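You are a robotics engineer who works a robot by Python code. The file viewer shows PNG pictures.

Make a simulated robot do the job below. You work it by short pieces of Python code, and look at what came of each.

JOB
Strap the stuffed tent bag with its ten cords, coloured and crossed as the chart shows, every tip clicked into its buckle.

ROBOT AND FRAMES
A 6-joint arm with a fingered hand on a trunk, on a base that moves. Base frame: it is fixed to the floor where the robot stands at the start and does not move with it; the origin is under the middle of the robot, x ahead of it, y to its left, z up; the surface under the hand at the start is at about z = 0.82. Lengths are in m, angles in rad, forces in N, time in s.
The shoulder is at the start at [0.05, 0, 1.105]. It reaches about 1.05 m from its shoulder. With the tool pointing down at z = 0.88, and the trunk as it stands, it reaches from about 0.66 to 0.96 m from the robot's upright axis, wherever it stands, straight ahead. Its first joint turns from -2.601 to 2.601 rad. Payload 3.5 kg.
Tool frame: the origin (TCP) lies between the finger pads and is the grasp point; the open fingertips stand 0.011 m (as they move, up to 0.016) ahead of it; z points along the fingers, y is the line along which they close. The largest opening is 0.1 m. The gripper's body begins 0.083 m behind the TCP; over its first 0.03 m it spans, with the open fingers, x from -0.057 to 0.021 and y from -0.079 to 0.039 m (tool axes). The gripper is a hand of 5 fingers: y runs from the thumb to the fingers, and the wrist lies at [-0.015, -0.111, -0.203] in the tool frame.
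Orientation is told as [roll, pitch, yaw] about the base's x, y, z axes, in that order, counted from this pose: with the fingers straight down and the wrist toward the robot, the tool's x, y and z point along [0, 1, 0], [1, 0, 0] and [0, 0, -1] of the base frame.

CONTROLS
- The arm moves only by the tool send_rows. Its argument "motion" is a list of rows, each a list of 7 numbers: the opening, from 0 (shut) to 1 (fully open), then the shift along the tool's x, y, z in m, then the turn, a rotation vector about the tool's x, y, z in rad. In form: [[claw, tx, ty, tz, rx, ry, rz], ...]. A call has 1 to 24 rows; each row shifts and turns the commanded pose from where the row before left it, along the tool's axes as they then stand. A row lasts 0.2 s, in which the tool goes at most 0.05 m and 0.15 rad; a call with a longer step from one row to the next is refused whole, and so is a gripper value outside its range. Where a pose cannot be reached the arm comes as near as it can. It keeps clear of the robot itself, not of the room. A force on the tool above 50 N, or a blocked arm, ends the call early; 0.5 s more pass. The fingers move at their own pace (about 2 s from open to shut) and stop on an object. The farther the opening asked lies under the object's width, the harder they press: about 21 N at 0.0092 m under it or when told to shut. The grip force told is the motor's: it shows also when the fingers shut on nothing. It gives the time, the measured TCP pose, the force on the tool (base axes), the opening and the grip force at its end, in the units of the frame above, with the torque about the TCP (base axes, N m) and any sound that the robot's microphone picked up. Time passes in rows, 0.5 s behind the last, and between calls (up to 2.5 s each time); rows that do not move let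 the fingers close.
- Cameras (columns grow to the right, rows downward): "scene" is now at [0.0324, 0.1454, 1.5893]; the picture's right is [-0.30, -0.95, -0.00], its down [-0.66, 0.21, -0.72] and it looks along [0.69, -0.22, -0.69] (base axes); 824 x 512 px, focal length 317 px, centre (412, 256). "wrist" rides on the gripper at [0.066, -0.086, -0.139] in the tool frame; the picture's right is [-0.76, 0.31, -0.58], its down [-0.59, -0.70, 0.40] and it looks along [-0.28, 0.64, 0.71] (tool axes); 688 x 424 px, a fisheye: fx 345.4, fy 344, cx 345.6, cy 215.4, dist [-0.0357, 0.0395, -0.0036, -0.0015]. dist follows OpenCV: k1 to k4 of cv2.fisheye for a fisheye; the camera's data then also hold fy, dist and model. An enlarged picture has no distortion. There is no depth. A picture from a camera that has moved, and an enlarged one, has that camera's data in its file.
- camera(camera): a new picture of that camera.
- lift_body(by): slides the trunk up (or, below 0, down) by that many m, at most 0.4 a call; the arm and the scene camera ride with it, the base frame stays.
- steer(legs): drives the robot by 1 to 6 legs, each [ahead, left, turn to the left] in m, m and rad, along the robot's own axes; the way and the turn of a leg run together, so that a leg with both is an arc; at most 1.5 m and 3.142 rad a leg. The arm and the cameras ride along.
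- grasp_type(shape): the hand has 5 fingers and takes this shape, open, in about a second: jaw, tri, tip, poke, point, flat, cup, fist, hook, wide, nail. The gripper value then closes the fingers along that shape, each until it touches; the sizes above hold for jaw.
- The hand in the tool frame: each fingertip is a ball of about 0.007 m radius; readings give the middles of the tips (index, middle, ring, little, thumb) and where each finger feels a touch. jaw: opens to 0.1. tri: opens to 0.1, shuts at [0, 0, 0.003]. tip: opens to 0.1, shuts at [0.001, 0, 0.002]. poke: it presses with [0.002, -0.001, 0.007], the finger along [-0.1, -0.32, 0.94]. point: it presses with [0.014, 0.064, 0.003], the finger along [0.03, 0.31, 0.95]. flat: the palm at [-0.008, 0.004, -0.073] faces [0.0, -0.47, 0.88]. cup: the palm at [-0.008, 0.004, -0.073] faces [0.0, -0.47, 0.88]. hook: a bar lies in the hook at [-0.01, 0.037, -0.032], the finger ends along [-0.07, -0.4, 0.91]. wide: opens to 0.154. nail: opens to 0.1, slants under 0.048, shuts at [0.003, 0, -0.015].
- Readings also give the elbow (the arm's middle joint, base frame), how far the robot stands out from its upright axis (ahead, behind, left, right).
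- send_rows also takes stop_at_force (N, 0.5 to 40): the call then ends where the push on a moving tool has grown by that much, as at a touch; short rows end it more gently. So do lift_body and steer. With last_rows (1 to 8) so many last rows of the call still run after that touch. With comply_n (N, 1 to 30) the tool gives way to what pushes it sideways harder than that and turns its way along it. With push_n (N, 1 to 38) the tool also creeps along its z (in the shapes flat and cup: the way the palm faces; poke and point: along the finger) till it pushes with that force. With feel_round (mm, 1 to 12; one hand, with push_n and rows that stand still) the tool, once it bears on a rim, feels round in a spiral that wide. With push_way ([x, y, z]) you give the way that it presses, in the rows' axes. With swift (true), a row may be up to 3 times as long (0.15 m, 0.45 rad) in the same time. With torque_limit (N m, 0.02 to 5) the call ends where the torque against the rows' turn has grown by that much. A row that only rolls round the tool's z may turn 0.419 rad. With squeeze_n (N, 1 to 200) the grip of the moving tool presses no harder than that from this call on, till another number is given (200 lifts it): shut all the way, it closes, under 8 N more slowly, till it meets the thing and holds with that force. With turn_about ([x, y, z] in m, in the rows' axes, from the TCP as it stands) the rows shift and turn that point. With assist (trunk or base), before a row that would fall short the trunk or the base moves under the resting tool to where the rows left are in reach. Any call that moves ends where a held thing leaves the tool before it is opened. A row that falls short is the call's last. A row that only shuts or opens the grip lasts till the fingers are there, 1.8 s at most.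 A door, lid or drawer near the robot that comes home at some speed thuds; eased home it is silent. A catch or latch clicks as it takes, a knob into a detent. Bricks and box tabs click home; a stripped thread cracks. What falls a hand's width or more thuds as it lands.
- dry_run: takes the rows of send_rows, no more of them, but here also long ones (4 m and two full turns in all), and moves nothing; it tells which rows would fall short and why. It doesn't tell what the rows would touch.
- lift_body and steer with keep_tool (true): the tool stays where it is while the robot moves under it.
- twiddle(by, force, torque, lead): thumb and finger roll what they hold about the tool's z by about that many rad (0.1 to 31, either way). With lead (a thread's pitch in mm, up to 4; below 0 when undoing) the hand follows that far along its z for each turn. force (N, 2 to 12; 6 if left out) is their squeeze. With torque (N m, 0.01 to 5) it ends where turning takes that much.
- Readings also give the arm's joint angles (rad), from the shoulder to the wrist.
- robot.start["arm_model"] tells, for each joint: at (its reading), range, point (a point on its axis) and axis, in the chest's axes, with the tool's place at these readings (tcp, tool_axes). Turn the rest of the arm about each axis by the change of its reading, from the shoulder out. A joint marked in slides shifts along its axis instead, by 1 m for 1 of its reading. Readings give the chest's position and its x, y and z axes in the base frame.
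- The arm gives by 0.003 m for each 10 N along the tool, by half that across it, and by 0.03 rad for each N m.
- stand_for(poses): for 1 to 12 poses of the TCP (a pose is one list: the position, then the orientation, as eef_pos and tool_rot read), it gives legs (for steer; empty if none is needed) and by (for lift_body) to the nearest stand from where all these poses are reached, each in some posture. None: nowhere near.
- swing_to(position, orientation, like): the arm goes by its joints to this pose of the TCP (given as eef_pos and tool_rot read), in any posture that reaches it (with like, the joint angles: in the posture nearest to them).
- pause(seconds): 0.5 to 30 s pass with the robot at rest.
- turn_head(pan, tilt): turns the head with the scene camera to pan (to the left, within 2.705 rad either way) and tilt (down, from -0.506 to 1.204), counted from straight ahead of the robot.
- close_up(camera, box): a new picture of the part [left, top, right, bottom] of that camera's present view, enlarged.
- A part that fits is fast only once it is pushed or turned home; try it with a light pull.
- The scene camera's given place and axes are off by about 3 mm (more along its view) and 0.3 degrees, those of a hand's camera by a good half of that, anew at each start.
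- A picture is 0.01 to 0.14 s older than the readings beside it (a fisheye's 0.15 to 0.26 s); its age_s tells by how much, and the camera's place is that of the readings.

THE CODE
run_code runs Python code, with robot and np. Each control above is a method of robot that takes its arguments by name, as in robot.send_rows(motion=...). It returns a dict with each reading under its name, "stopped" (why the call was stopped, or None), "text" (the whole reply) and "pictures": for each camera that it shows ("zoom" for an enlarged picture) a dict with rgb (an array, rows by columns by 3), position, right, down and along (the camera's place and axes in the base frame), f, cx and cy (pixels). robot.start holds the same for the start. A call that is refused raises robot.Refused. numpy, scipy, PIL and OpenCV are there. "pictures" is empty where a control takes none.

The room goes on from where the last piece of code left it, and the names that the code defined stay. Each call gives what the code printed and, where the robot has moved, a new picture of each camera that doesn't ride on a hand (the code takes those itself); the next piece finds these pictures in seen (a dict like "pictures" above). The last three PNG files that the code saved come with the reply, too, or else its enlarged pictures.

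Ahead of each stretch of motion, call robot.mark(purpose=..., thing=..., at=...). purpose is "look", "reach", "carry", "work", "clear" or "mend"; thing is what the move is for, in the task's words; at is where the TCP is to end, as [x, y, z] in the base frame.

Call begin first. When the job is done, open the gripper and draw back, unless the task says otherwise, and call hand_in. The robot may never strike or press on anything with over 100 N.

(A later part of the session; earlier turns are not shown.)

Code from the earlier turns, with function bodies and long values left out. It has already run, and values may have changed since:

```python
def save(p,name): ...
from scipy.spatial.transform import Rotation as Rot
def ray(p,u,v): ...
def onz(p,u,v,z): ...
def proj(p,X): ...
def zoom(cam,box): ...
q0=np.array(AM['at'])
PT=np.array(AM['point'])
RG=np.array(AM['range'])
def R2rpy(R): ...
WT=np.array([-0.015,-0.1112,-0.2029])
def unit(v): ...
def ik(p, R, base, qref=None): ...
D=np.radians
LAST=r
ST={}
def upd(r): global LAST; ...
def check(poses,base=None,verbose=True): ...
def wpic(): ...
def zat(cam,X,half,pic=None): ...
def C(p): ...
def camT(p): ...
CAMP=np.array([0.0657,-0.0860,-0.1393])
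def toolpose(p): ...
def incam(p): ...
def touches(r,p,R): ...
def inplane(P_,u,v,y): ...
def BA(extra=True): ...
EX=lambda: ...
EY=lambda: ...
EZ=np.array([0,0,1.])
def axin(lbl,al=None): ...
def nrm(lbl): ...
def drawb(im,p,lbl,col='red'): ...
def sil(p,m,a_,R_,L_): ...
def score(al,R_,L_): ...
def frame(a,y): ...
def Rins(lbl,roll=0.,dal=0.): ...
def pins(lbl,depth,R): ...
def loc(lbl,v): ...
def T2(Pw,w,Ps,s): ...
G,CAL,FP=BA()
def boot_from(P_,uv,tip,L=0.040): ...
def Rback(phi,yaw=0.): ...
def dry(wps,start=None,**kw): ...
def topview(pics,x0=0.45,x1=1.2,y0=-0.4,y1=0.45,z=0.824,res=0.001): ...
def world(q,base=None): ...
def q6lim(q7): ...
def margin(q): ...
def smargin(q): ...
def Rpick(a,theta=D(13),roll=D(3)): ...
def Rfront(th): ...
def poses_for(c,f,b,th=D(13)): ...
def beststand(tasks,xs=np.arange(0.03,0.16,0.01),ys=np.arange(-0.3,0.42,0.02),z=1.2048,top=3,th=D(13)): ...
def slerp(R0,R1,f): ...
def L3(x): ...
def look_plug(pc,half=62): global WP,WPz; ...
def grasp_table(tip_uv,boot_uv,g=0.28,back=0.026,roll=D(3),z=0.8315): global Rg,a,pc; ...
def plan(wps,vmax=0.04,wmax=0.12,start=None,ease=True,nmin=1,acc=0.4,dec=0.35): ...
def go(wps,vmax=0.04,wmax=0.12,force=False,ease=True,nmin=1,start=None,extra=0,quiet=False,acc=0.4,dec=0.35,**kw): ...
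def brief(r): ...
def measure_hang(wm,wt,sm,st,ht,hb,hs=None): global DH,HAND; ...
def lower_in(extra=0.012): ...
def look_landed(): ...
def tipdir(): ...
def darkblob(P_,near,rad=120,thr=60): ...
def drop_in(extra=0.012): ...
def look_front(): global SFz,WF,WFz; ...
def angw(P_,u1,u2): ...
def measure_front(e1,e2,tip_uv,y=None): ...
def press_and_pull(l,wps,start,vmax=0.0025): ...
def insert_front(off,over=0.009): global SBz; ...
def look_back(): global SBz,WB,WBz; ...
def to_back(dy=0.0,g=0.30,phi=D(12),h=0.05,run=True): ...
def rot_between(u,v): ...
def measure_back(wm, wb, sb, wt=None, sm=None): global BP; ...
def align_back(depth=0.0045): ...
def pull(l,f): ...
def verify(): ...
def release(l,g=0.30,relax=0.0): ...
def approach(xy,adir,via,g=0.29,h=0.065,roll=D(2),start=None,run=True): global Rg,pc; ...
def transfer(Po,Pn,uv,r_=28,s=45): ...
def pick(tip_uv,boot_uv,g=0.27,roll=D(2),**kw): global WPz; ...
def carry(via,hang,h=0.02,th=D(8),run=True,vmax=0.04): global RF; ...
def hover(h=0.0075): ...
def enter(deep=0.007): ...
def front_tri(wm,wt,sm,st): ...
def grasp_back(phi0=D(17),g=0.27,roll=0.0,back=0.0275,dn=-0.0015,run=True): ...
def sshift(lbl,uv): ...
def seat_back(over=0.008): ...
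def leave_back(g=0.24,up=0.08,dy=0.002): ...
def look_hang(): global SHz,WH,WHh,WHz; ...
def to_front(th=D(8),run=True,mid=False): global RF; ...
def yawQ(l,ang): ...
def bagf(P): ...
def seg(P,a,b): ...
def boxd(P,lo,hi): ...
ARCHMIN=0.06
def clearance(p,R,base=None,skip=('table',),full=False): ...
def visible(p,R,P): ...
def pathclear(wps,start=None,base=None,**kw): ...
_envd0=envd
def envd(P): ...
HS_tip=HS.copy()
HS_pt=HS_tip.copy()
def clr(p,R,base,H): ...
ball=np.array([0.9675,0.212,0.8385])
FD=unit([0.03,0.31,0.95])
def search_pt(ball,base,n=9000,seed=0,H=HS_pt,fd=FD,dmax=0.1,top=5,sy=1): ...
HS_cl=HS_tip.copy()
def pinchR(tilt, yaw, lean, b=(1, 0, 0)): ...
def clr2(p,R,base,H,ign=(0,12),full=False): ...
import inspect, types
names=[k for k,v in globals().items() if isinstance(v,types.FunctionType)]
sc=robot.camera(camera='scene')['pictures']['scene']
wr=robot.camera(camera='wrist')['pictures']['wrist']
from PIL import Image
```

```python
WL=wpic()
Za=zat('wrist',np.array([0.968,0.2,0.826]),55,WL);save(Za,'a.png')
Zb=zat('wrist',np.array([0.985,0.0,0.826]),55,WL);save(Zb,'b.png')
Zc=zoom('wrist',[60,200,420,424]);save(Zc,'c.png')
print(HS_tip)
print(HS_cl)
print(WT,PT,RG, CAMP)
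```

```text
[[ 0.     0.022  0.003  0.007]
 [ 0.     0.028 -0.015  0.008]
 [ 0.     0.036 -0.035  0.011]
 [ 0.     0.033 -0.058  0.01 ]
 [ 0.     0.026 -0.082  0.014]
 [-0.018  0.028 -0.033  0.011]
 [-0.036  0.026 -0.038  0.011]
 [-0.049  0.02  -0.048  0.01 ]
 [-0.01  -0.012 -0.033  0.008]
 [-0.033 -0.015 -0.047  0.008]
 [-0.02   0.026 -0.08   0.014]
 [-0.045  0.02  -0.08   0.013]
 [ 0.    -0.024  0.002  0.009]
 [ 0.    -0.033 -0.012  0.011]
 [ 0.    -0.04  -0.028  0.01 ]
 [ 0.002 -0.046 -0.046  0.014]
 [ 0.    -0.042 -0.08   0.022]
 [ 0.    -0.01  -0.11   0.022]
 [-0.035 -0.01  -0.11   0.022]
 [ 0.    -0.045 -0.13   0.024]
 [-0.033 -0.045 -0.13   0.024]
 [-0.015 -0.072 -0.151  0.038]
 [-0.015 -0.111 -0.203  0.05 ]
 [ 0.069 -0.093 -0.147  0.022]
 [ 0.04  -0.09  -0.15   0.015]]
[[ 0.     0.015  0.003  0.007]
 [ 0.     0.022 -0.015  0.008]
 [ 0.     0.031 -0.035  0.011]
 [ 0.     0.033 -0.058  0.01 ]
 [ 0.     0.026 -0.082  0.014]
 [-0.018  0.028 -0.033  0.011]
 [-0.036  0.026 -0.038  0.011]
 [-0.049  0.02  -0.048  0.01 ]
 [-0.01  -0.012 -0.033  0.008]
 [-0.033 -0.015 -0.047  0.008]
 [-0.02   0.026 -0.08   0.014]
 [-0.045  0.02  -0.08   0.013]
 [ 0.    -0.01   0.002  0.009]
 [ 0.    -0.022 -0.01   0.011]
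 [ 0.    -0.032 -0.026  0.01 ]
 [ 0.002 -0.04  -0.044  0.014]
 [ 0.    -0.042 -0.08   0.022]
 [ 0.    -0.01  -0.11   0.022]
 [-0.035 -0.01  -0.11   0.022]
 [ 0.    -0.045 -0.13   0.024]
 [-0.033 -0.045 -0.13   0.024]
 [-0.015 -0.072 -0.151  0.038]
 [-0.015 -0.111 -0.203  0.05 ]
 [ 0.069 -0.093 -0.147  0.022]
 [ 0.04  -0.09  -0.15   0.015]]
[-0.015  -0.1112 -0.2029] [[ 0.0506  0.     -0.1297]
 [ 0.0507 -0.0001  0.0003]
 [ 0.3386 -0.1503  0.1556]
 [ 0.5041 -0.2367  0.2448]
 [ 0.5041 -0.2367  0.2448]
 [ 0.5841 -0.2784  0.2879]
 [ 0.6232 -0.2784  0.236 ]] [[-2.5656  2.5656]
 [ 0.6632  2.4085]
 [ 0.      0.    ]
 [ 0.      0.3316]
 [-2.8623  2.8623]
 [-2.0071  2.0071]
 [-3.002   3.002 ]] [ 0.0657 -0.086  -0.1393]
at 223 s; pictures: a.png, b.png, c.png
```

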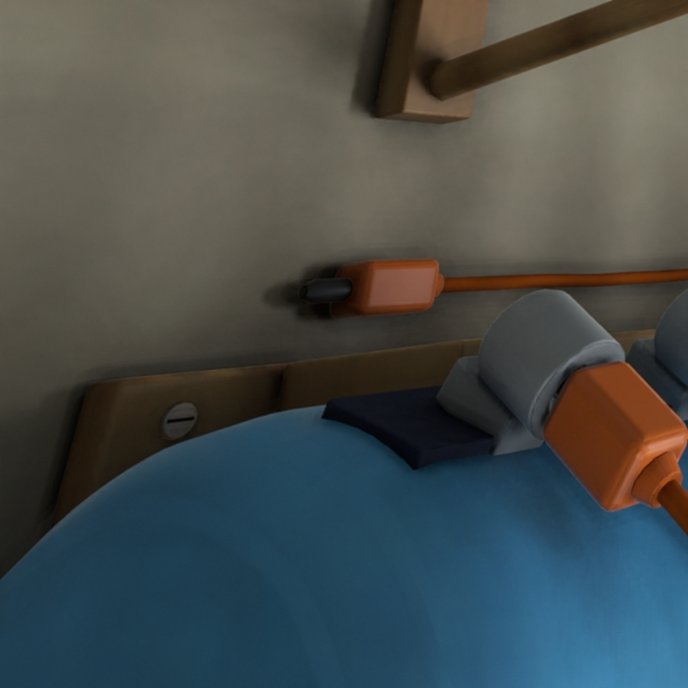

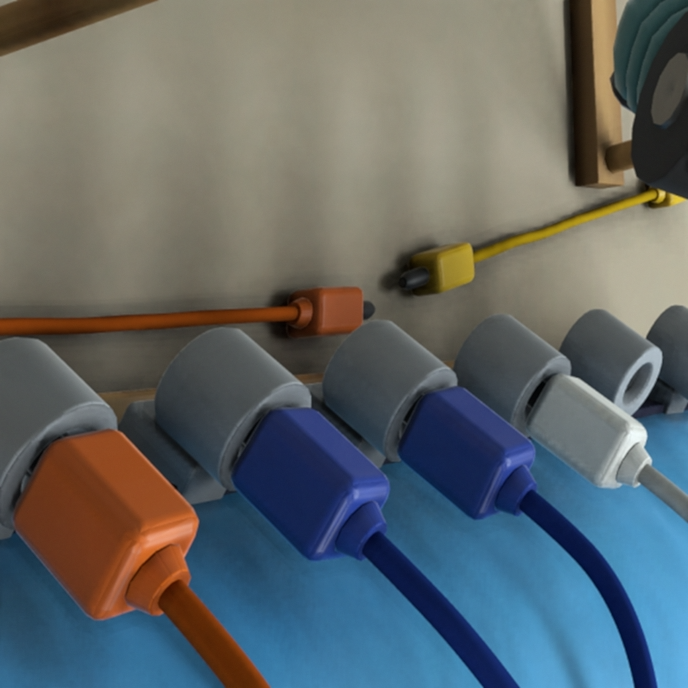

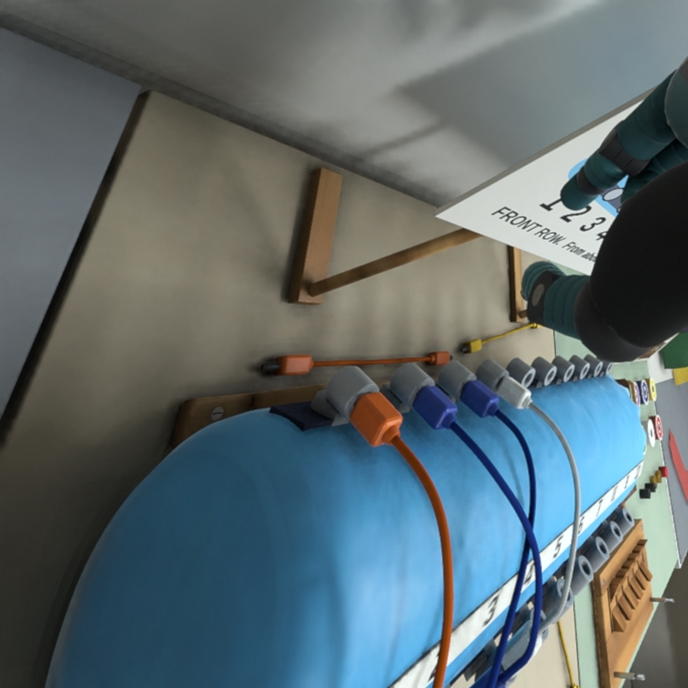

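```python
S_=robot.camera(camera='scene')['pictures']['scene']
Zs=zat('scene',np.array([0.80,-0.1,0.85]),22,S_)
im=Image.fromarray(Zs['rgb']);from PIL import ImageDraw
dr=ImageDraw.Draw(im)
def bw(x,y,z): return np.array([G[0],G[1],0])+x*EX()+y*EY()+np.array([0,0,z])
def boxlines(dr,P,lo,hi,col):
    import itertools
    cs=[bw(*c) for c in itertools.product(*zip(lo,hi))];uv=proj(C(P),np.array(cs))
    for i in range(8):
        for j in range(i):
            if bin(i^j).count('1')==1: dr.line([tuple(uv[i]),tuple(uv[j])],fill=col)
boxlines(dr,Zs,(-0.091,-0.22,0.82),(0.091,0.207,0.832),'lime');boxlines(dr,Zs,(-0.083,-0.185,0.832),(0.083,-0.16,0.892),'red')
im.save('a.png')
im=Image.fromarray(Za['rgb']);dr=ImageDraw.Draw(im)
boxlines(dr,Za,(-0.091,-0.22,0.82),(0.091,0.207,0.832),'lime');boxlines(dr,Za,(-0.083,0.143,0.832),(0.083,0.168,0.892),'red')
im.save('b.png')
print(HS_pt,FD,q0,ARCHMIN)
```

```text
[[ 0.0135  0.062  -0.003   0.007 ]
 [ 0.012   0.055  -0.024   0.008 ]
 [ 0.011   0.047  -0.047   0.011 ]
 [ 0.008   0.038  -0.065   0.011 ]
 [ 0.      0.026  -0.082   0.014 ]
 [-0.018   0.028  -0.033   0.011 ]
 [-0.036   0.026  -0.038   0.011 ]
 [-0.049   0.02   -0.048   0.01  ]
 [-0.01   -0.012  -0.033   0.008 ]
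 [-0.033  -0.015  -0.047   0.008 ]
 [-0.02    0.026  -0.08    0.014 ]
 [-0.045   0.02   -0.08    0.013 ]
 [ 0.     -0.005  -0.02    0.009 ]
 [ 0.004  -0.022  -0.028   0.011 ]
 [ 0.004  -0.032  -0.038   0.011 ]
 [ 0.004  -0.04   -0.052   0.014 ]
 [ 0.     -0.042  -0.08    0.022 ]
 [ 0.     -0.01   -0.11    0.022 ]
 [-0.035  -0.01   -0.11    0.022 ]
 [ 0.     -0.045  -0.13    0.024 ]
 [-0.033  -0.045  -0.13    0.024 ]
 [-0.015  -0.072  -0.151   0.038 ]
 [-0.015  -0.111  -0.203   0.05  ]
 [ 0.069  -0.093  -0.147   0.022 ]
 [ 0.04   -0.09   -0.15    0.015 ]] [0.03   0.3101 0.9502] [ 0.4812  2.0174  0.      0.1869  0.2848 -1.4341 -0.4348] 0.06
at 223 s; pictures: a.png, b.png
```

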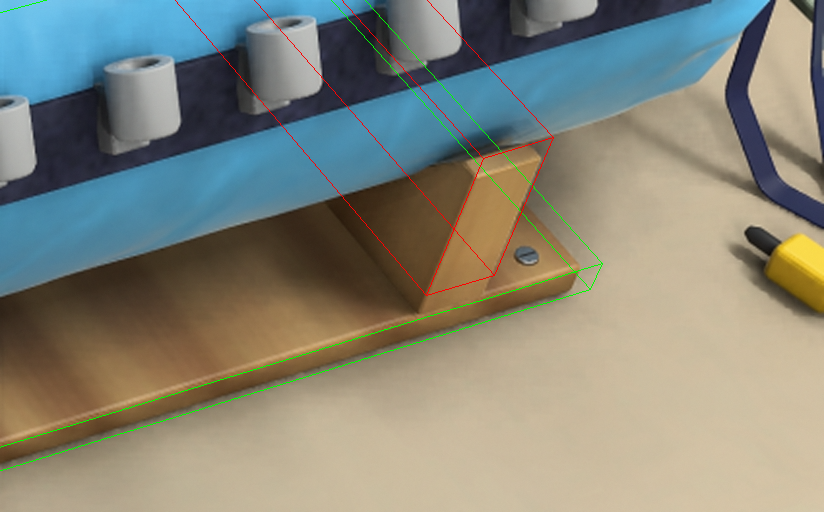

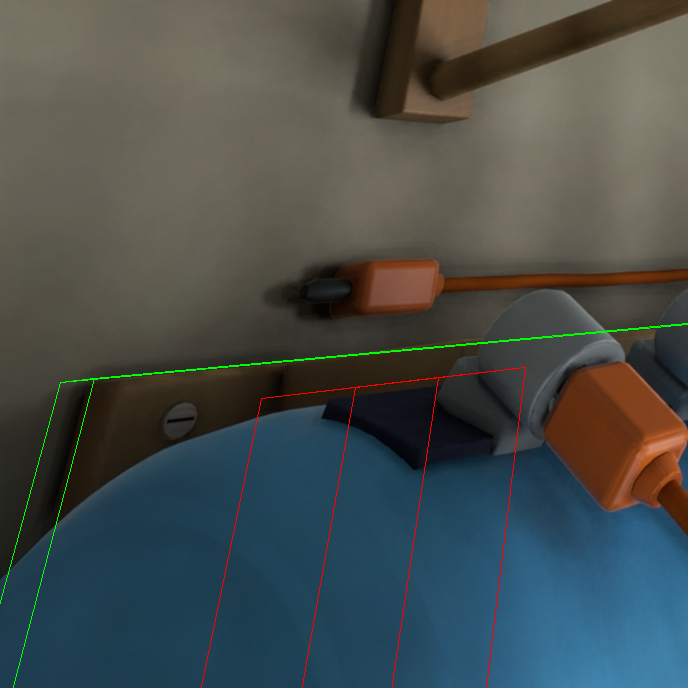

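```python
def envd(P):
    o=_envd0(P);x,y,z=bagf(P);L=np.stack([x,y,P[:,2]],1)
    o['poles']=np.minimum(seg(P,(1.027,0.207,0.82),(1.04,0.214,1.03)),seg(P,(1.05,-0.15,0.82),(1.058,-0.152,1.03)))-0.008
    o['plate']=boxd(L,(-0.091,-0.21,0.8),(0.091,0.207,0.832))
    o['cradle']=np.minimum(boxd(L,(-0.091,0.143,0.82),(0.091,0.166,0.892)),boxd(L,(-0.091,-0.18,0.82),(0.091,-0.155,0.892)))
    o['feet']=np.minimum(boxd(P,(1.013,0.192,0.8),(1.14,0.226,0.832)),boxd(P,(1.036,-0.165,0.8),(1.16,-0.13,0.832)))
    o['bin']=boxd(P,(0.82,0.362,0.82),(0.912,0.48,0.855));o['stitch']=boxd(P,(0.92,0.56,0.82),(1.1,1.0,1.1))
    return o
# denser finger model
def dens(H):
    ex=[0.5*(H[i]+H[i+1]) for i in (0,1,2,3)]
    return np.vstack([H,ex])
HP=dens(HS_pt)
import time;t0=time.time()
ball=np.array([0.9695,0.191,0.838])
for base in [(0.133,0.395,0,1.2057),(0.19,0.395,0,1.2057),(0.133,0.395,0,1.08),(0.19,0.395,0,1.08)]:
    for dmax in (0.2,1.0):
        o_=search_pt(ball,base,n=5000,H=HP,dmax=dmax,top=3)
        print(base,dmax)
        for t_ in o_[:2]: print('   ',t_)
print(time.time()-t0)
```

```text
(0.133, 0.395, 0, 1.2057) 0.2
    (-0.0081, (-0.0081, 'cradle', 3), array([ 0.84 ,  0.318, -2.564]), 'finger', array([ 0.31, -0.67, -0.68]), 'x', array([ 0.17, -0.69,  0.71]), 'dors', 0.11, 'wrist', array([0.986, 0.402, 0.999]), array([-0.01,  1.32,  0.  ,  0.35, -0.82, -1.42, -3.12]))
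    (-0.0103, (-0.0103, 'bag', 9), array([-0.901,  0.243, -0.893]), 'finger', array([-0.47, -0.57, -0.67]), 'x', array([ 0.37,  0.54, -0.76]), 'dors', 0.03, 'wrist', array([0.994, 0.382, 1.022]), array([ 0.02,  1.35,  0.  ,  0.35, -0.86, -1.61,  0.54]))
(0.133, 0.395, 0, 1.2057) 1.0
    (0.0051, (0.0051, 'bag', 16), array([-2.144,  1.287, -0.607]), 'finger', array([-0.01, -0.99, -0.16]), 'x', array([-0.97,  0.01, -0.23]), 'dors', 0.96, 'wrist', array([0.968, 0.416, 0.981]), array([-0.03,  1.29,  0.  ,  0.34, -1.13, -1.37, -1.09]))
    (0.0011, (0.0011, 'cradle', 2), array([0.59 , 1.186, 2.523]), 'finger', array([ 0.17, -0.8 , -0.58]), 'x', array([-0.9 , -0.38,  0.21]), 'dors', 0.79, 'wrist', array([0.987, 0.344, 1.055]), array([ 0.06,  1.39,  0.  ,  0.34, -0.64, -1.32, -1.95]))
(0.19, 0.395, 0, 1.2057) 0.2
    (0.0051, (0.0051, 'cradle', 2), array([ 0.348,  0.127, -2.537]), 'finger', array([ 0.04, -0.4 , -0.92]), 'x', array([ 0.5 , -0.8 ,  0.34]), 'dors', -0.17, 'wrist', array([1.038, 0.354, 1.037]), array([ 0.05,  1.36,  0.  ,  0.34, -0.55, -1.63,  2.67]))
    (0.0036, (0.0036, 'bag', 9), array([-1.186,  0.135, -0.949]), 'finger', array([-0.56, -0.71, -0.42]), 'x', array([ 0.23,  0.32, -0.92]), 'dors', 0.0, 'wrist', array([1.019, 0.421, 0.962]), array([-0.03,  1.27,  0.  ,  0.34, -1.09, -1.75,  0.54]))
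(0.19, 0.395, 0, 1.2057) 1.0
    (0.009, (0.009, 'cradle', 2), array([ 1.969,  1.257, -2.632]), 'finger', array([ 0.01, -0.98, -0.17]), 'x', array([-0.95, -0.09,  0.28]), 'dors', 0.94, 'wrist', array([1.018, 0.416, 0.971]), array([-0.03,  1.28,  0.  ,  0.33, -1.07, -1.51, -1.6 ]))
    (0.0087, (0.0087, 'cradle', 2), array([ 1.709,  1.239, -2.86 ]), 'finger', array([ 0.02, -0.97, -0.24]), 'x', array([-0.94, -0.13,  0.32]), 'dors', 0.92, 'wrist', array([1.02 , 0.408, 0.984]), array([-0.02,  1.29,  0.  ,  0.33, -1.  , -1.5 , -1.67]))
(0.133, 0.395, 0, 1.08) 0.2
    (-0.0019, (-0.0019, 'cradle', 28), array([ 0.556,  0.073, -2.414]), 'finger', array([ 0.16, -0.56, -0.81]), 'x', array([ 0.54, -0.66,  0.53]), 'dors', -0.19, 'wrist', array([1.004, 0.395, 1.005]), array([-0.  ,  1.48,  0.  ,  0.34, -0.75, -1.63,  2.63]))
    (-0.002, (-0.002, 'plate', 6), array([ 0.602,  0.008, -2.387]), 'finger', array([ 0.16, -0.62, -0.77]), 'x', array([ 0.56, -0.6 ,  0.57]), 'dors', -0.24, 'wrist', array([1.001, 0.408, 0.988]), array([-0.02,  1.46,  0.  ,  0.34, -0.83, -1.63,  2.64]))
(0.133, 0.395, 0, 1.08) 1.0
    (0.0104, (0.0104, 'cradle', 2), array([-2.477,  1.262, -0.937]), 'finger', array([-0.02, -1.  , -0.07]), 'x', array([-0.98,  0.01, -0.19]), 'dors', 0.98, 'wrist', array([0.977, 0.427, 0.961]), array([-0.04,  1.42,  0.  ,  0.32, -1.19, -1.49, -1.24]))
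    (0.0061, (0.0061, 'cradle', 2), array([1.348, 1.39 , 3.086]), 'finger', array([ 0.07, -0.94, -0.34]), 'x', array([-0.97, -0.17,  0.17]), 'dors', 0.92, 'wrist', array([0.996, 0.391, 1.011]), array([ 0.  ,  1.49,  0.  ,  0.34, -0.9 , -1.49, -1.75]))
(0.19, 0.395, 0, 1.08) 0.2
    (0.0074, (0.0074, 'bag', 32), array([ 0.485, -0.059, -2.504]), 'finger', array([-0.01, -0.59, -0.81]), 'x', array([ 0.55, -0.69,  0.47]), 'dors', -0.32, 'wrist', array([1.046, 0.395, 0.991]), array([ 0.  ,  1.46,  0.  ,  0.33, -0.77, -1.79,  2.61]))
    (0.0072, (0.0072, 'cradle', 12), array([-1.189,  0.119, -1.065]), 'finger', array([-0.63, -0.65, -0.42]), 'x', array([ 0.27,  0.28, -0.92]), 'dors', -0.01, 'wrist', array([1.045, 0.416, 0.959]), array([-0.03,  1.42,  0.  ,  0.33, -1.11, -1.92,  0.46]))
(0.19, 0.395, 0, 1.08) 1.0
    (0.0095, (0.0095, 'cradle', 2), array([ 2.189,  1.233, -2.434]), 'finger', array([ 0.  , -0.99, -0.1 ]), 'x', array([-0.96, -0.06,  0.27]), 'dors', 0.96, 'wrist', array([1.018, 0.425, 0.955]), array([-0.04,  1.41,  0.  ,  0.31, -1.13, -1.6 , -1.68]))
    (0.0072, (0.0072, 'cradle', 12), array([-1.25 ,  0.122, -1.031]), 'finger', array([-0.63, -0.69, -0.36]), 'x', array([ 0.21,  0.26, -0.94]), 'dors', 0.01, 'wrist', array([1.042, 0.422, 0.948]), array([-0.03,  1.41,  0.  ,  0.33, -1.15, -1.91,  0.4 ]))
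35.99338436126709
at 223 s; pictures: none, as the robot has not moved
```

```python
Zs=zoom('scene',[280,120,460,300]);save(Zs,'a.png')
Cs=C(S_)
print('stitch bottom right',onz(Cs,343,256,0.82),'bottom left',onz(Cs,215,287,0.82))
ft=unit(np.array([0,0.785,0.62]));nt=np.cross([1.,0,0],ft)
def flatmodel(tips=None):
    H=[]
    mc=[np.array([x,0.026,-0.082]) for x in (0.004,-0.013,-0.03,-0.046)]
    if tips is None: tips=[m+L*ft+[s,0,0] for m,L,s in zip(mc,(0.088,0.097,0.09,0.07),(0.004,0.001,-0.002,-0.006))]+[np.array([0.04,0.01,-0.05])]
    for m,t in zip(mc,tips[:4]):
        for f,r_ in ((1,0.007),(0.8,0.008),(0.6,0.009),(0.4,0.0105),(0.2,0.0105),(0,0.013)): H.append([*(m+(np.array(t)-m)*f),r_])
    tb=np.array([0.012,-0.04,-0.108]);tt=np.array(tips[4])
    for f,r_ in ((1,0.009),(0.75,0.011),(0.5,0.014),(0,0.022)): H.append([*(tb+(tt-tb)*f+[0.012*np.sin(np.pi*f),0,0]),r_])
    return np.vstack([H,HS_tip[17:]])
HF=flatmodel()
def padR(e,yaw=0.,lean=0.):
    f=np.array([0,-np.cos(e),-np.sin(e)]);n=np.array([-1.,0,0]);R=np.stack([np.cross(f,n),f,n],1)@np.stack([[1.,0,0],ft,nt],1).T
    return Rot.from_euler('z',yaw).as_matrix()@Rot.from_euler('y',lean).as_matrix()@R
for base in [(0.133,0.395,0,1.2057),(0.17,0.395,0,1.2057)]:
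  res=[]
  for e in (35,40,45,50,55,60,70):
    for yaw in (-10,-5,0,5):
        for lean in (-5,0,5,10):
            R=padR(D(e),D(yaw),D(lean));p=ball-R@HF[0,:3];q=ik(p,R,base,ST['q']);c=clr2(p,R,base,HF,ign=(0,),full=True)
            res.append((round(min(c[0][0],smargin(q)+0.005),4),e,yaw,lean,c[:3],round(smargin(q),3),q.round(2)))
  print(base)
  for t_ in sorted(res,key=lambda t:-t[0])[:6]: print(t_)
```

```text
stitch bottom right [0.9134 0.5695 0.82  ] bottom left [0.9045 0.9886 0.82  ]
(0.133, 0.395, 0, 1.2057)
(-0.005, 35, 0, 0, [(-0.005, 'bag', 27), (-0.0021, 'buckles', 29), (0.0076, 'cradle', 9)], np.float64(-0.007), array([-0.01,  1.33,  0.  ,  0.34, -0.92, -1.69,  0.2 ]))
(np.float64(-0.0053), 35, -5, -5, [(-0.0039, 'buckles', 29), (-0.0006, 'bag', 27), (0.0056, 'cradle', 15)], np.float64(-0.01), array([-0.01,  1.33,  0.  ,  0.34, -0.89, -1.7 ,  0.32]))
(-0.0056, 40, 0, 0, [(-0.0056, 'bag', 27), (-0.0051, 'buckles', 29), (0.0032, 'arches', 31)], np.float64(-0.004), array([ 0.01,  1.35,  0.  ,  0.34, -0.85, -1.67,  0.16]))
(-0.0068, 45, 0, 0, [(-0.0068, 'buckles', 29), (-0.0058, 'bag', 26), (0.0021, 'arches', 29)], np.float64(-0.001), array([ 0.04,  1.37,  0.  ,  0.33, -0.77, -1.66,  0.12]))
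(np.float64(-0.0072), 50, -5, 0, [(-0.007, 'buckles', 27), (0.0013, 'bag', 26), (0.0067, 'arches', 29)], np.float64(-0.012), array([ 0.06,  1.39,  0.  ,  0.34, -0.67, -1.71,  0.14]))
(np.float64(-0.0078), 45, -10, -5, [(-0.0063, 'buckles', 29), (0.0025, 'arches', 29), (0.0062, 'bag', 27)], np.float64(-0.013), array([ 0.04,  1.38,  0.  ,  0.34, -0.72, -1.71,  0.3 ]))
(0.17, 0.395, 0, 1.2057)
(np.float64(0.0076), 45, -5, 5, [(0.0084, 'bag', 26), (0.0086, 'buckles', 27), (0.0125, 'plate', 6)], np.float64(0.003), array([ 0.04,  1.37,  0.  ,  0.33, -0.75, -1.78,  0.12]))
(np.float64(0.005), 40, -10, 0, [(0.0074, 'buckles', 29), (0.0116, 'cradle', 9), (0.0124, 'plate', 6)], np.float64(0.0), array([ 0.02,  1.35,  0.  ,  0.33, -0.79, -1.79,  0.27]))
(0.0047, 35, -5, 0, [(0.0047, 'buckles', 29), (0.0062, 'bag', 27), (0.0101, 'cradle', 9)], np.float64(0.011), array([-0.  ,  1.33,  0.  ,  0.32, -0.89, -1.75,  0.26]))
(np.float64(0.0047), 40, -5, 5, [(0.0102, 'bag', 26), (0.0113, 'buckles', 29), (0.0133, 'cradle', 2)], np.float64(-0.0), array([ 0.02,  1.35,  0.  ,  0.33, -0.83, -1.79,  0.15]))
(np.float64(0.0043), 40, 0, 10, [(0.005, 'bag', 26), (0.0131, 'cradle', 2), (0.0153, 'buckles', 29)], np.float64(-0.001), array([ 0.01,  1.35,  0.  ,  0.33, -0.87, -1.78,  0.03]))
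(0.0042, 45, -10, 0, [(0.0042, 'buckles', 29), (0.0109, 'cradle', 9), (0.0109, 'plate', 6)], np.float64(0.006), array([ 0.04,  1.37,  0.  ,  0.33, -0.72, -1.77,  0.24]))
at 223 s; pictures: a.png
```

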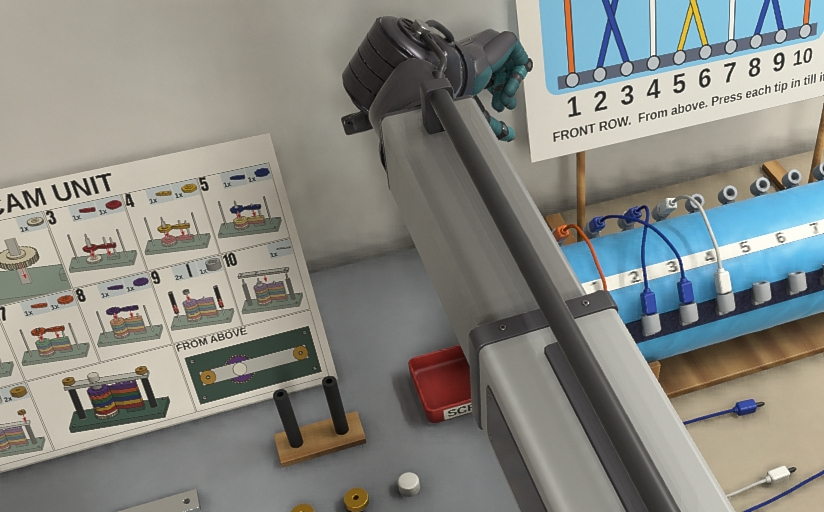

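```python
print(LAST['text'])
o,d=ray(Cs,319,168);print('stitch top right',o+d*(0.573-o[1])/d[1])
Zs=zoom('scene',[300,330,560,490]);save(Zs,'a.png')
for uv in [(424,392),(437,405),(540,360),(300,460)]: print(uv,onz(Cs,*uv,0.0))
```

```text
time_s: 222.9
eef_pos: [0.9846, 0.3195, 1.1108]
tool_rot: [-0.502, -0.28, -0.347]
ft_force: [-0.4, -0.4, -0.9]
wrist_torque: [0.0, 0.02, 0.01]
gripper_width: 0.026
finger_force: 0.2
shape: tip
fingertips: [[-0.0006, 0.0212, 0.0041], [-0.009, -0.0122, -0.0334], [-0.0229, -0.0172, -0.041], [-0.0335, -0.0165, -0.0491], [-0.0002, -0.0219, 0.0031]]
joint angles: [-0.086, 1.648, 0.0, 0.206, -0.89, -1.049, 0.548]
elbow: [0.7674, 0.4428, 1.25]
joints allow a turn about the tool's z of: [1.396, -1.745]
trunk travel left (down, up): [-0.7, 0.01]
robot x, y, heading: [0.136, 0.3937, -0.003]
stands out: [0.889, 0.334, 0.316, 0.317]
chest position: [0.1329, 0.395, 1.2057]
chest axes: [[1.0, 0.0002, 0.0003], [-0.0002, 1.0, -0.0007], [-0.0003, 0.0007, 1.0]]
head pan, tilt: [-0.3, 0.878]
stitch top right [0.944 0.573 1.163]
(424, 392) [0.6202 0.3421 0.    ]
(437, 405) [0.5428 0.3001 0.    ]
(540, 360) [ 0.594  -0.3098  0.    ]
(300, 460) [0.5055 0.9657 0.    ]
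at 223 s; pictures: a.png
```

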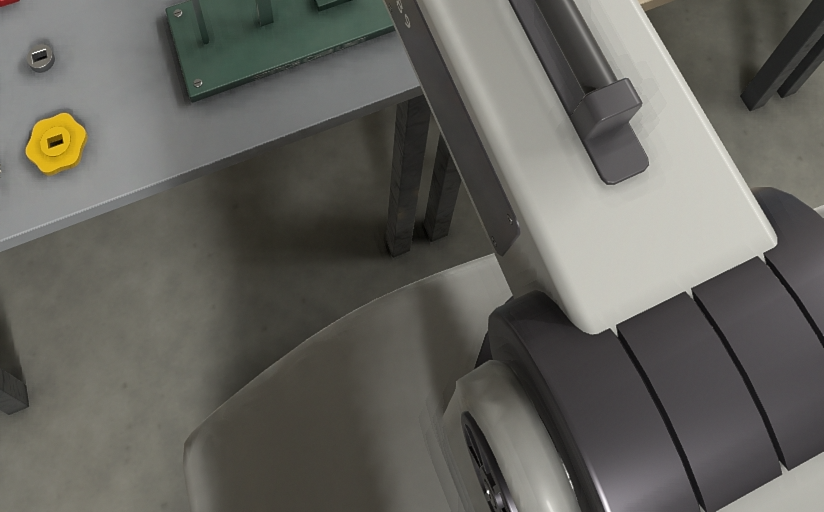

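```python
print(clr2(ST['p'],ST['R'],ST['base'],HF,ign=(),full=True))
B2=(0.18,0.395,0,1.2057)
def pclr(wps,H,base=None,start=None,ign=(0,),**kw):
    base=base or ST['base'];poses,_=plan(wps,start=start or ST['cmd'],**kw);c=[(clr2(p,R,base,H,ign=ign),i) for i,(p,R,g) in enumerate(poses)];print('clearance',sorted(c,key=lambda t:t[0][0])[:3]);check(poses,base);return poses
R1=padR(D(46),D(-5),D(5));Rp=padR(D(52),D(-2),D(4))
bp=np.array([0.985,0.275,0.935]);pp_=bp-Rp@HF[0,:3]
print(R2rpy(Rp),pp_,clr2(pp_,Rp,B2,HF,full=True))
via=0.5*(ST['p']+pp_)+[-0.005,0.03,0.01]
pclr([(via,slerp(ST['R'],Rp,0.6),1),(pp_,Rp,1)],HF,B2)
pclr([(ball-R1@HF[0,:3],R1,1)],HF,B2,start=(pp_,Rp,1),vmax=0.01)
print(np.degrees(Rot.from_matrix(Rp@ST['R'].T).magnitude()))
```

```text
[(-0.0026, 'chart', 6), (0.0606, 'wall', 0), (0.0874, 'stitch', 34), (0.1404, 'poles', 6), (0.1702, 'arches', 24)]
[-0.9573  0.721  -0.7336] [0.9093 0.3068 0.9908] [(0.0226, 'chart', 16), (0.0241, 'buckles', 12), (0.0348, 'arches', 13), (0.0414, 'bag', 6), (0.0414, 'poles', 18)]
clearance [((0.001, 'chart', 6), 0), ((0.0028, 'chart', 12), 5), ((0.003, 'chart', 12), 6)]
rows 12 margins [2.449 0.739 9.    0.025 1.994 0.12  2.479] max jump 0.1
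clearance [((0.0042, 'bag', 24), 10), ((0.0043, 'bag', 24), 9), ((0.0048, 'bag', 24), 11)]
rows 15 margins [2.52  0.707 9.    0.013 2.126 0.124 2.891] max jump 0.83
63.95027811438686
at 223 s; pictures: none, as the robot has not moved
```

```python
CUR=dict(name='orange cord',F='F10',B='B10',theta=D(9))
pv=np.array([0.912,0.345,1.055])
pclr([(pv,Rp,0.28)],HS_tip,B2,ign=())
print(clr2(pv,Rp,B2,HF,ign=(),full=True),clr2(pv,Rp,B2,HS_tip,ign=(),full=True))
robot.mark(purpose='reach',thing='orange cord behind the bag',at=L3(ball-R1@HF[0,:3]))
r=upd(robot.steer(legs=[[0.045,0,0]],keep_tool=True));brief(r);print(ST['base'])
if not r['stopped']:
    r=go([(pv,Rp,0.28)],start=(ST['p'],ST['R'],0.28))
    r=upd(robot.grasp_type(shape='flat'));brief(r);print(r['fingertips']);ST['g']=1.0;ST['cmd']=(ST['cmd'][0],ST['cmd'][1],1.0)
    W_=wpic();save(W_,'b.png');save(zat('scene',pv+[0.06,0.03,0.03],50),'a.png')
```

```text
clearance [((0.0488, 'arches', 0), 11), ((0.0493, 'chart', 0), 0), ((0.0498, 'arches', 0), 10)]
rows 12 margins [2.467 0.738 9.    0.021 1.995 0.026 2.482] max jump 0.1
[(0.0292, 'chart', 12), (0.0434, 'buckles', 6), (0.0483, 'arches', 6), (0.0504, 'stitch', 34), (0.061, 'wall', 33)] [(0.0488, 'arches', 0), (0.0504, 'stitch', 23), (0.056, 'bag', 0), (0.0604, 'chart', 11), (0.061, 'wall', 22)]
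t 224.5 pos [0.9845, 0.3187, 1.112] F [-0.9, -0.6, 0.3] w 0.026 ff 0.0 
(0.177, 0.394, np.float64(0.0001999999973333334), 1.2052)
rows 12 margins [2.467 0.736 9.    0.018 1.997 0.025 2.487] max jump 0.1
t 227.1 pos [0.9129, 0.3447, 1.0545] F [-0.4, 0.6, 1.0] w 0.026 ff 0.0 
  err mm [ 0.9 -0.3 -0.5] deg [-0.09  0.01  0.16]
t 228.0 pos [0.9125, 0.3444, 1.0545] F [0.8, -0.1, -0.2] w 0.0 ff 0.1 
[[0.0103, 0.0913, -0.0246], [-0.0107, 0.0934, -0.014], [-0.0323, 0.0885, -0.0192], [-0.0551, 0.0657, -0.0315], [0.0454, 0.0527, -0.0447]]
at 228 s; pictures: scene, b.png, a.png
```

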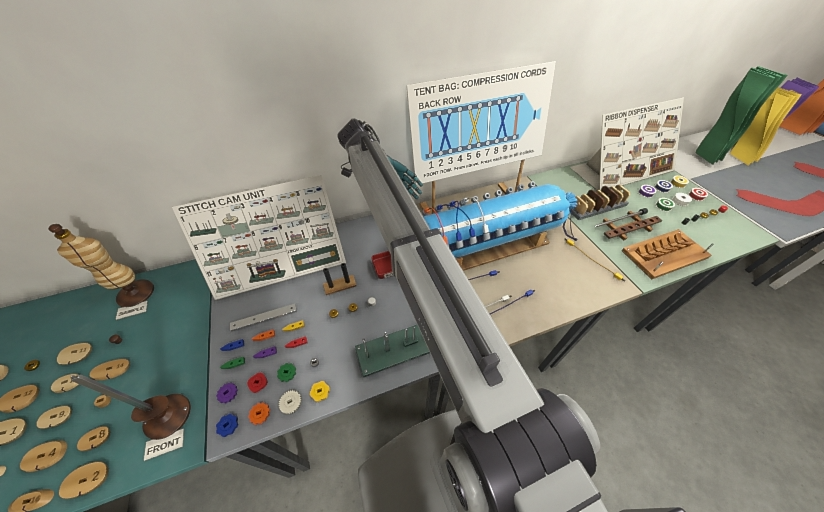

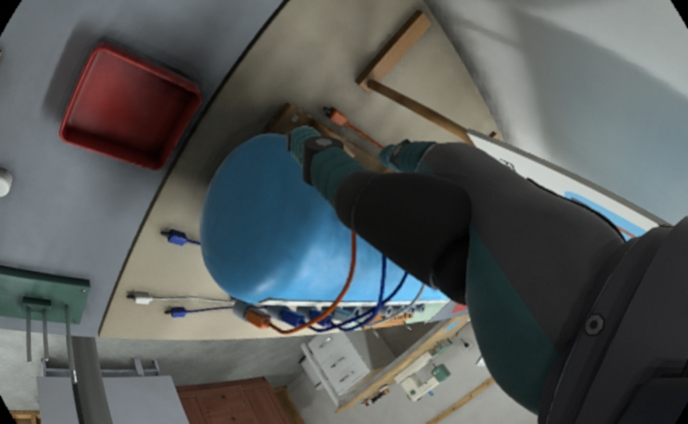

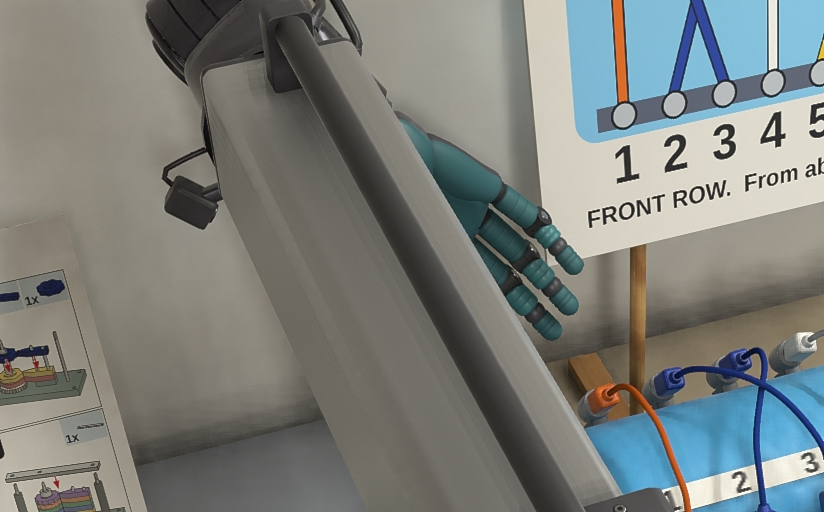

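```python
FT=np.array(LAST['fingertips']);HF=flatmodel(FT)
Zo=zat('wrist',np.array([0.968,0.206,0.826]),40,W_);save(Zo,'a.png')
im=Image.fromarray(W_['rgb']).resize((1376,848));dr=ImageDraw.Draw(im);p_,R_=toolpose(W_)
for h in HF[:31]:
    X=p_+R_@h[:3];u,v=proj(C(W_),X)[0]*2;rr=2*345*h[3]/np.linalg.norm(X-np.array(W_['position']));dr.ellipse([u-rr,v-rr,u+rr,v+rr],outline='yellow')
im.save('b.png')
B2=ST['base'];res=[]
for e in (42,46,50,54,58,62):
    for yaw in (-10,-5,0,5):
        for lean in (-2,2,5,8,12):
            R=padR(D(e),D(yaw),D(lean));p=ball-R@HF[0,:3];q=ik(p,R,B2,ST['q']);c=clr2(p,R,B2,HF,ign=(0,1),full=True)
            res.append((round(float(min(c[0][0],smargin(q)+0.005)),4),e,yaw,lean,c[:4],round(float(smargin(q)),3),q.round(2)))
for t_ in sorted(res,key=lambda t:-t[0])[:10]: print(t_)
```

```text
(0.009, 42, -5, 5, [(0.0102, 'plate', 24), (0.0103, 'cradle', 24), (0.0122, 'table', 24), (0.0127, 'bag', 18)], 0.004, array([ 0.03,  1.36,  0.  ,  0.33, -0.8 , -1.78,  0.14]))
(0.0083, 42, -5, 2, [(0.0083, 'buckles', 29), (0.0094, 'bag', 18), (0.0099, 'plate', 24), (0.0101, 'cradle', 24)], 0.014, array([ 0.03,  1.36,  0.  ,  0.32, -0.79, -1.75,  0.17]))
(0.0082, 46, -5, 5, [(0.0082, 'buckles', 27), (0.0084, 'chart', 32), (0.0098, 'plate', 6), (0.0103, 'cradle', 24)], 0.006, array([ 0.05,  1.37,  0.  ,  0.33, -0.74, -1.77,  0.11]))
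(0.0062, 42, 0, 8, [(0.0062, 'cradle', 24), (0.0065, 'plate', 24), (0.0123, 'buckles', 27), (0.0126, 'table', 24)], 0.009, array([ 0.03,  1.35,  0.  ,  0.32, -0.83, -1.76,  0.04]))
(0.0062, 46, -10, 2, [(0.0062, 'chart', 32), (0.0066, 'bag', 18), (0.0087, 'plate', 6), (0.0115, 'buckles', 27)], 0.003, array([ 0.05,  1.38,  0.  ,  0.33, -0.71, -1.79,  0.2 ]))
(0.0061, 42, 0, 5, [(0.0061, 'cradle', 24), (0.0061, 'plate', 24), (0.0084, 'bag', 27), (0.0089, 'buckles', 29)], 0.02, array([ 0.03,  1.35,  0.  ,  0.31, -0.83, -1.72,  0.08]))
(0.0053, 46, 0, 8, [(0.0053, 'buckles', 27), (0.0064, 'cradle', 24), (0.0095, 'plate', 24), (0.0112, 'chart', 32)], 0.01, array([ 0.04,  1.37,  0.  ,  0.32, -0.77, -1.75,  0.01]))
(0.0044, 46, -5, 2, [(0.0044, 'buckles', 27), (0.009, 'bag', 18), (0.0093, 'plate', 6), (0.0101, 'cradle', 24)], 0.017, array([ 0.05,  1.37,  0.  ,  0.31, -0.73, -1.73,  0.14]))
(0.0041, 42, -10, 2, [(0.0074, 'bag', 18), (0.0101, 'plate', 6), (0.0118, 'table', 24), (0.0126, 'cradle', 9)], -0.001, array([ 0.03,  1.36,  0.  ,  0.33, -0.76, -1.81,  0.23]))
(0.0032, 42, -10, -2, [(0.0032, 'bag', 18), (0.0056, 'buckles', 29), (0.0092, 'cradle', 9), (0.0094, 'plate', 6)], 0.013, array([ 0.03,  1.36,  0.  ,  0.32, -0.76, -1.76,  0.28]))
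at 228 s; pictures: a.png, b.png
```

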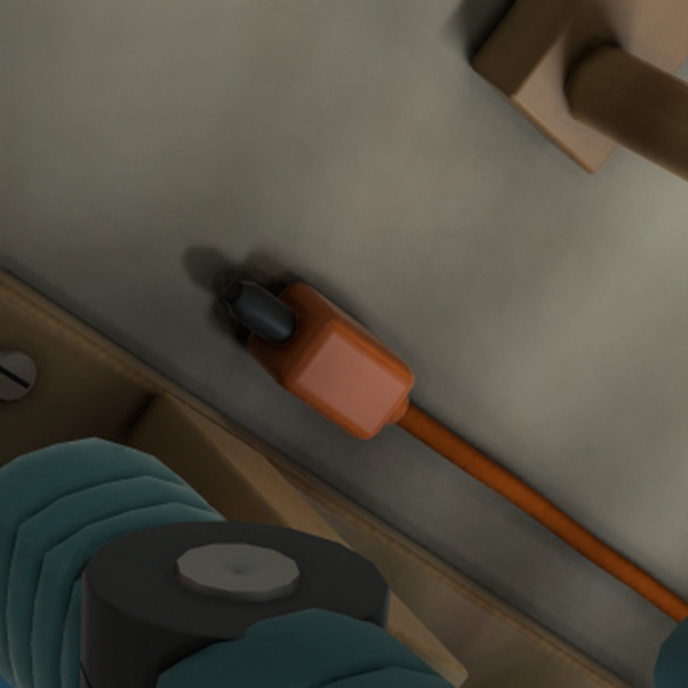

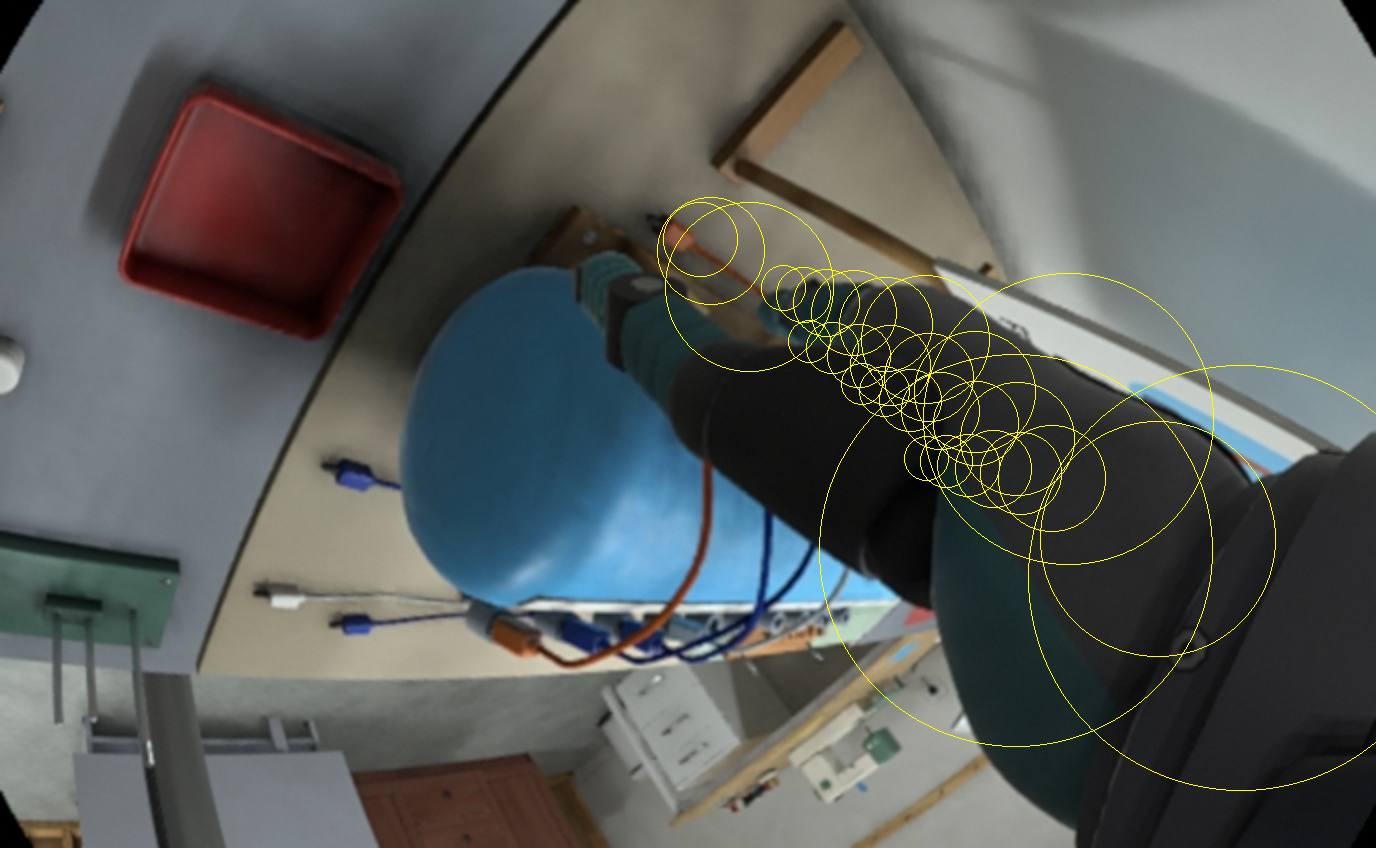

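```python
r=upd(robot.pause(seconds=0.5));print(r['fingertips'],r['gripper_width'])
FT=np.array(LAST['fingertips']);HF=flatmodel(FT);W_=wpic()
def drawhand(W_,H,name,n=31):
    im=Image.fromarray(W_['rgb']).resize((1376,848));dr=ImageDraw.Draw(im);p_,R_=toolpose(W_)
    for h in H[:n]:
        X=p_+R_@h[:3];u,v=proj(C(W_),X)[0]*2;rr=2*345*h[3]/np.linalg.norm(X-np.array(W_['position']));dr.ellipse([u-rr,v-rr,u+rr,v+rr],outline='yellow')
    im.save(name)
drawhand(W_,HF,'b.png',28)
Zo=zat('wrist',np.array([0.968,0.206,0.826]),40,W_);save(Zo,'a.png')
```

```text
[[0.0118, 0.0921, -0.0259], [-0.0108, 0.1011, -0.022], [-0.0322, 0.0929, -0.0262], [-0.0551, 0.0723, -0.0382], [0.0401, 0.0558, -0.0449]] 0.0
at 229 s; pictures: scene, b.png, a.png
```

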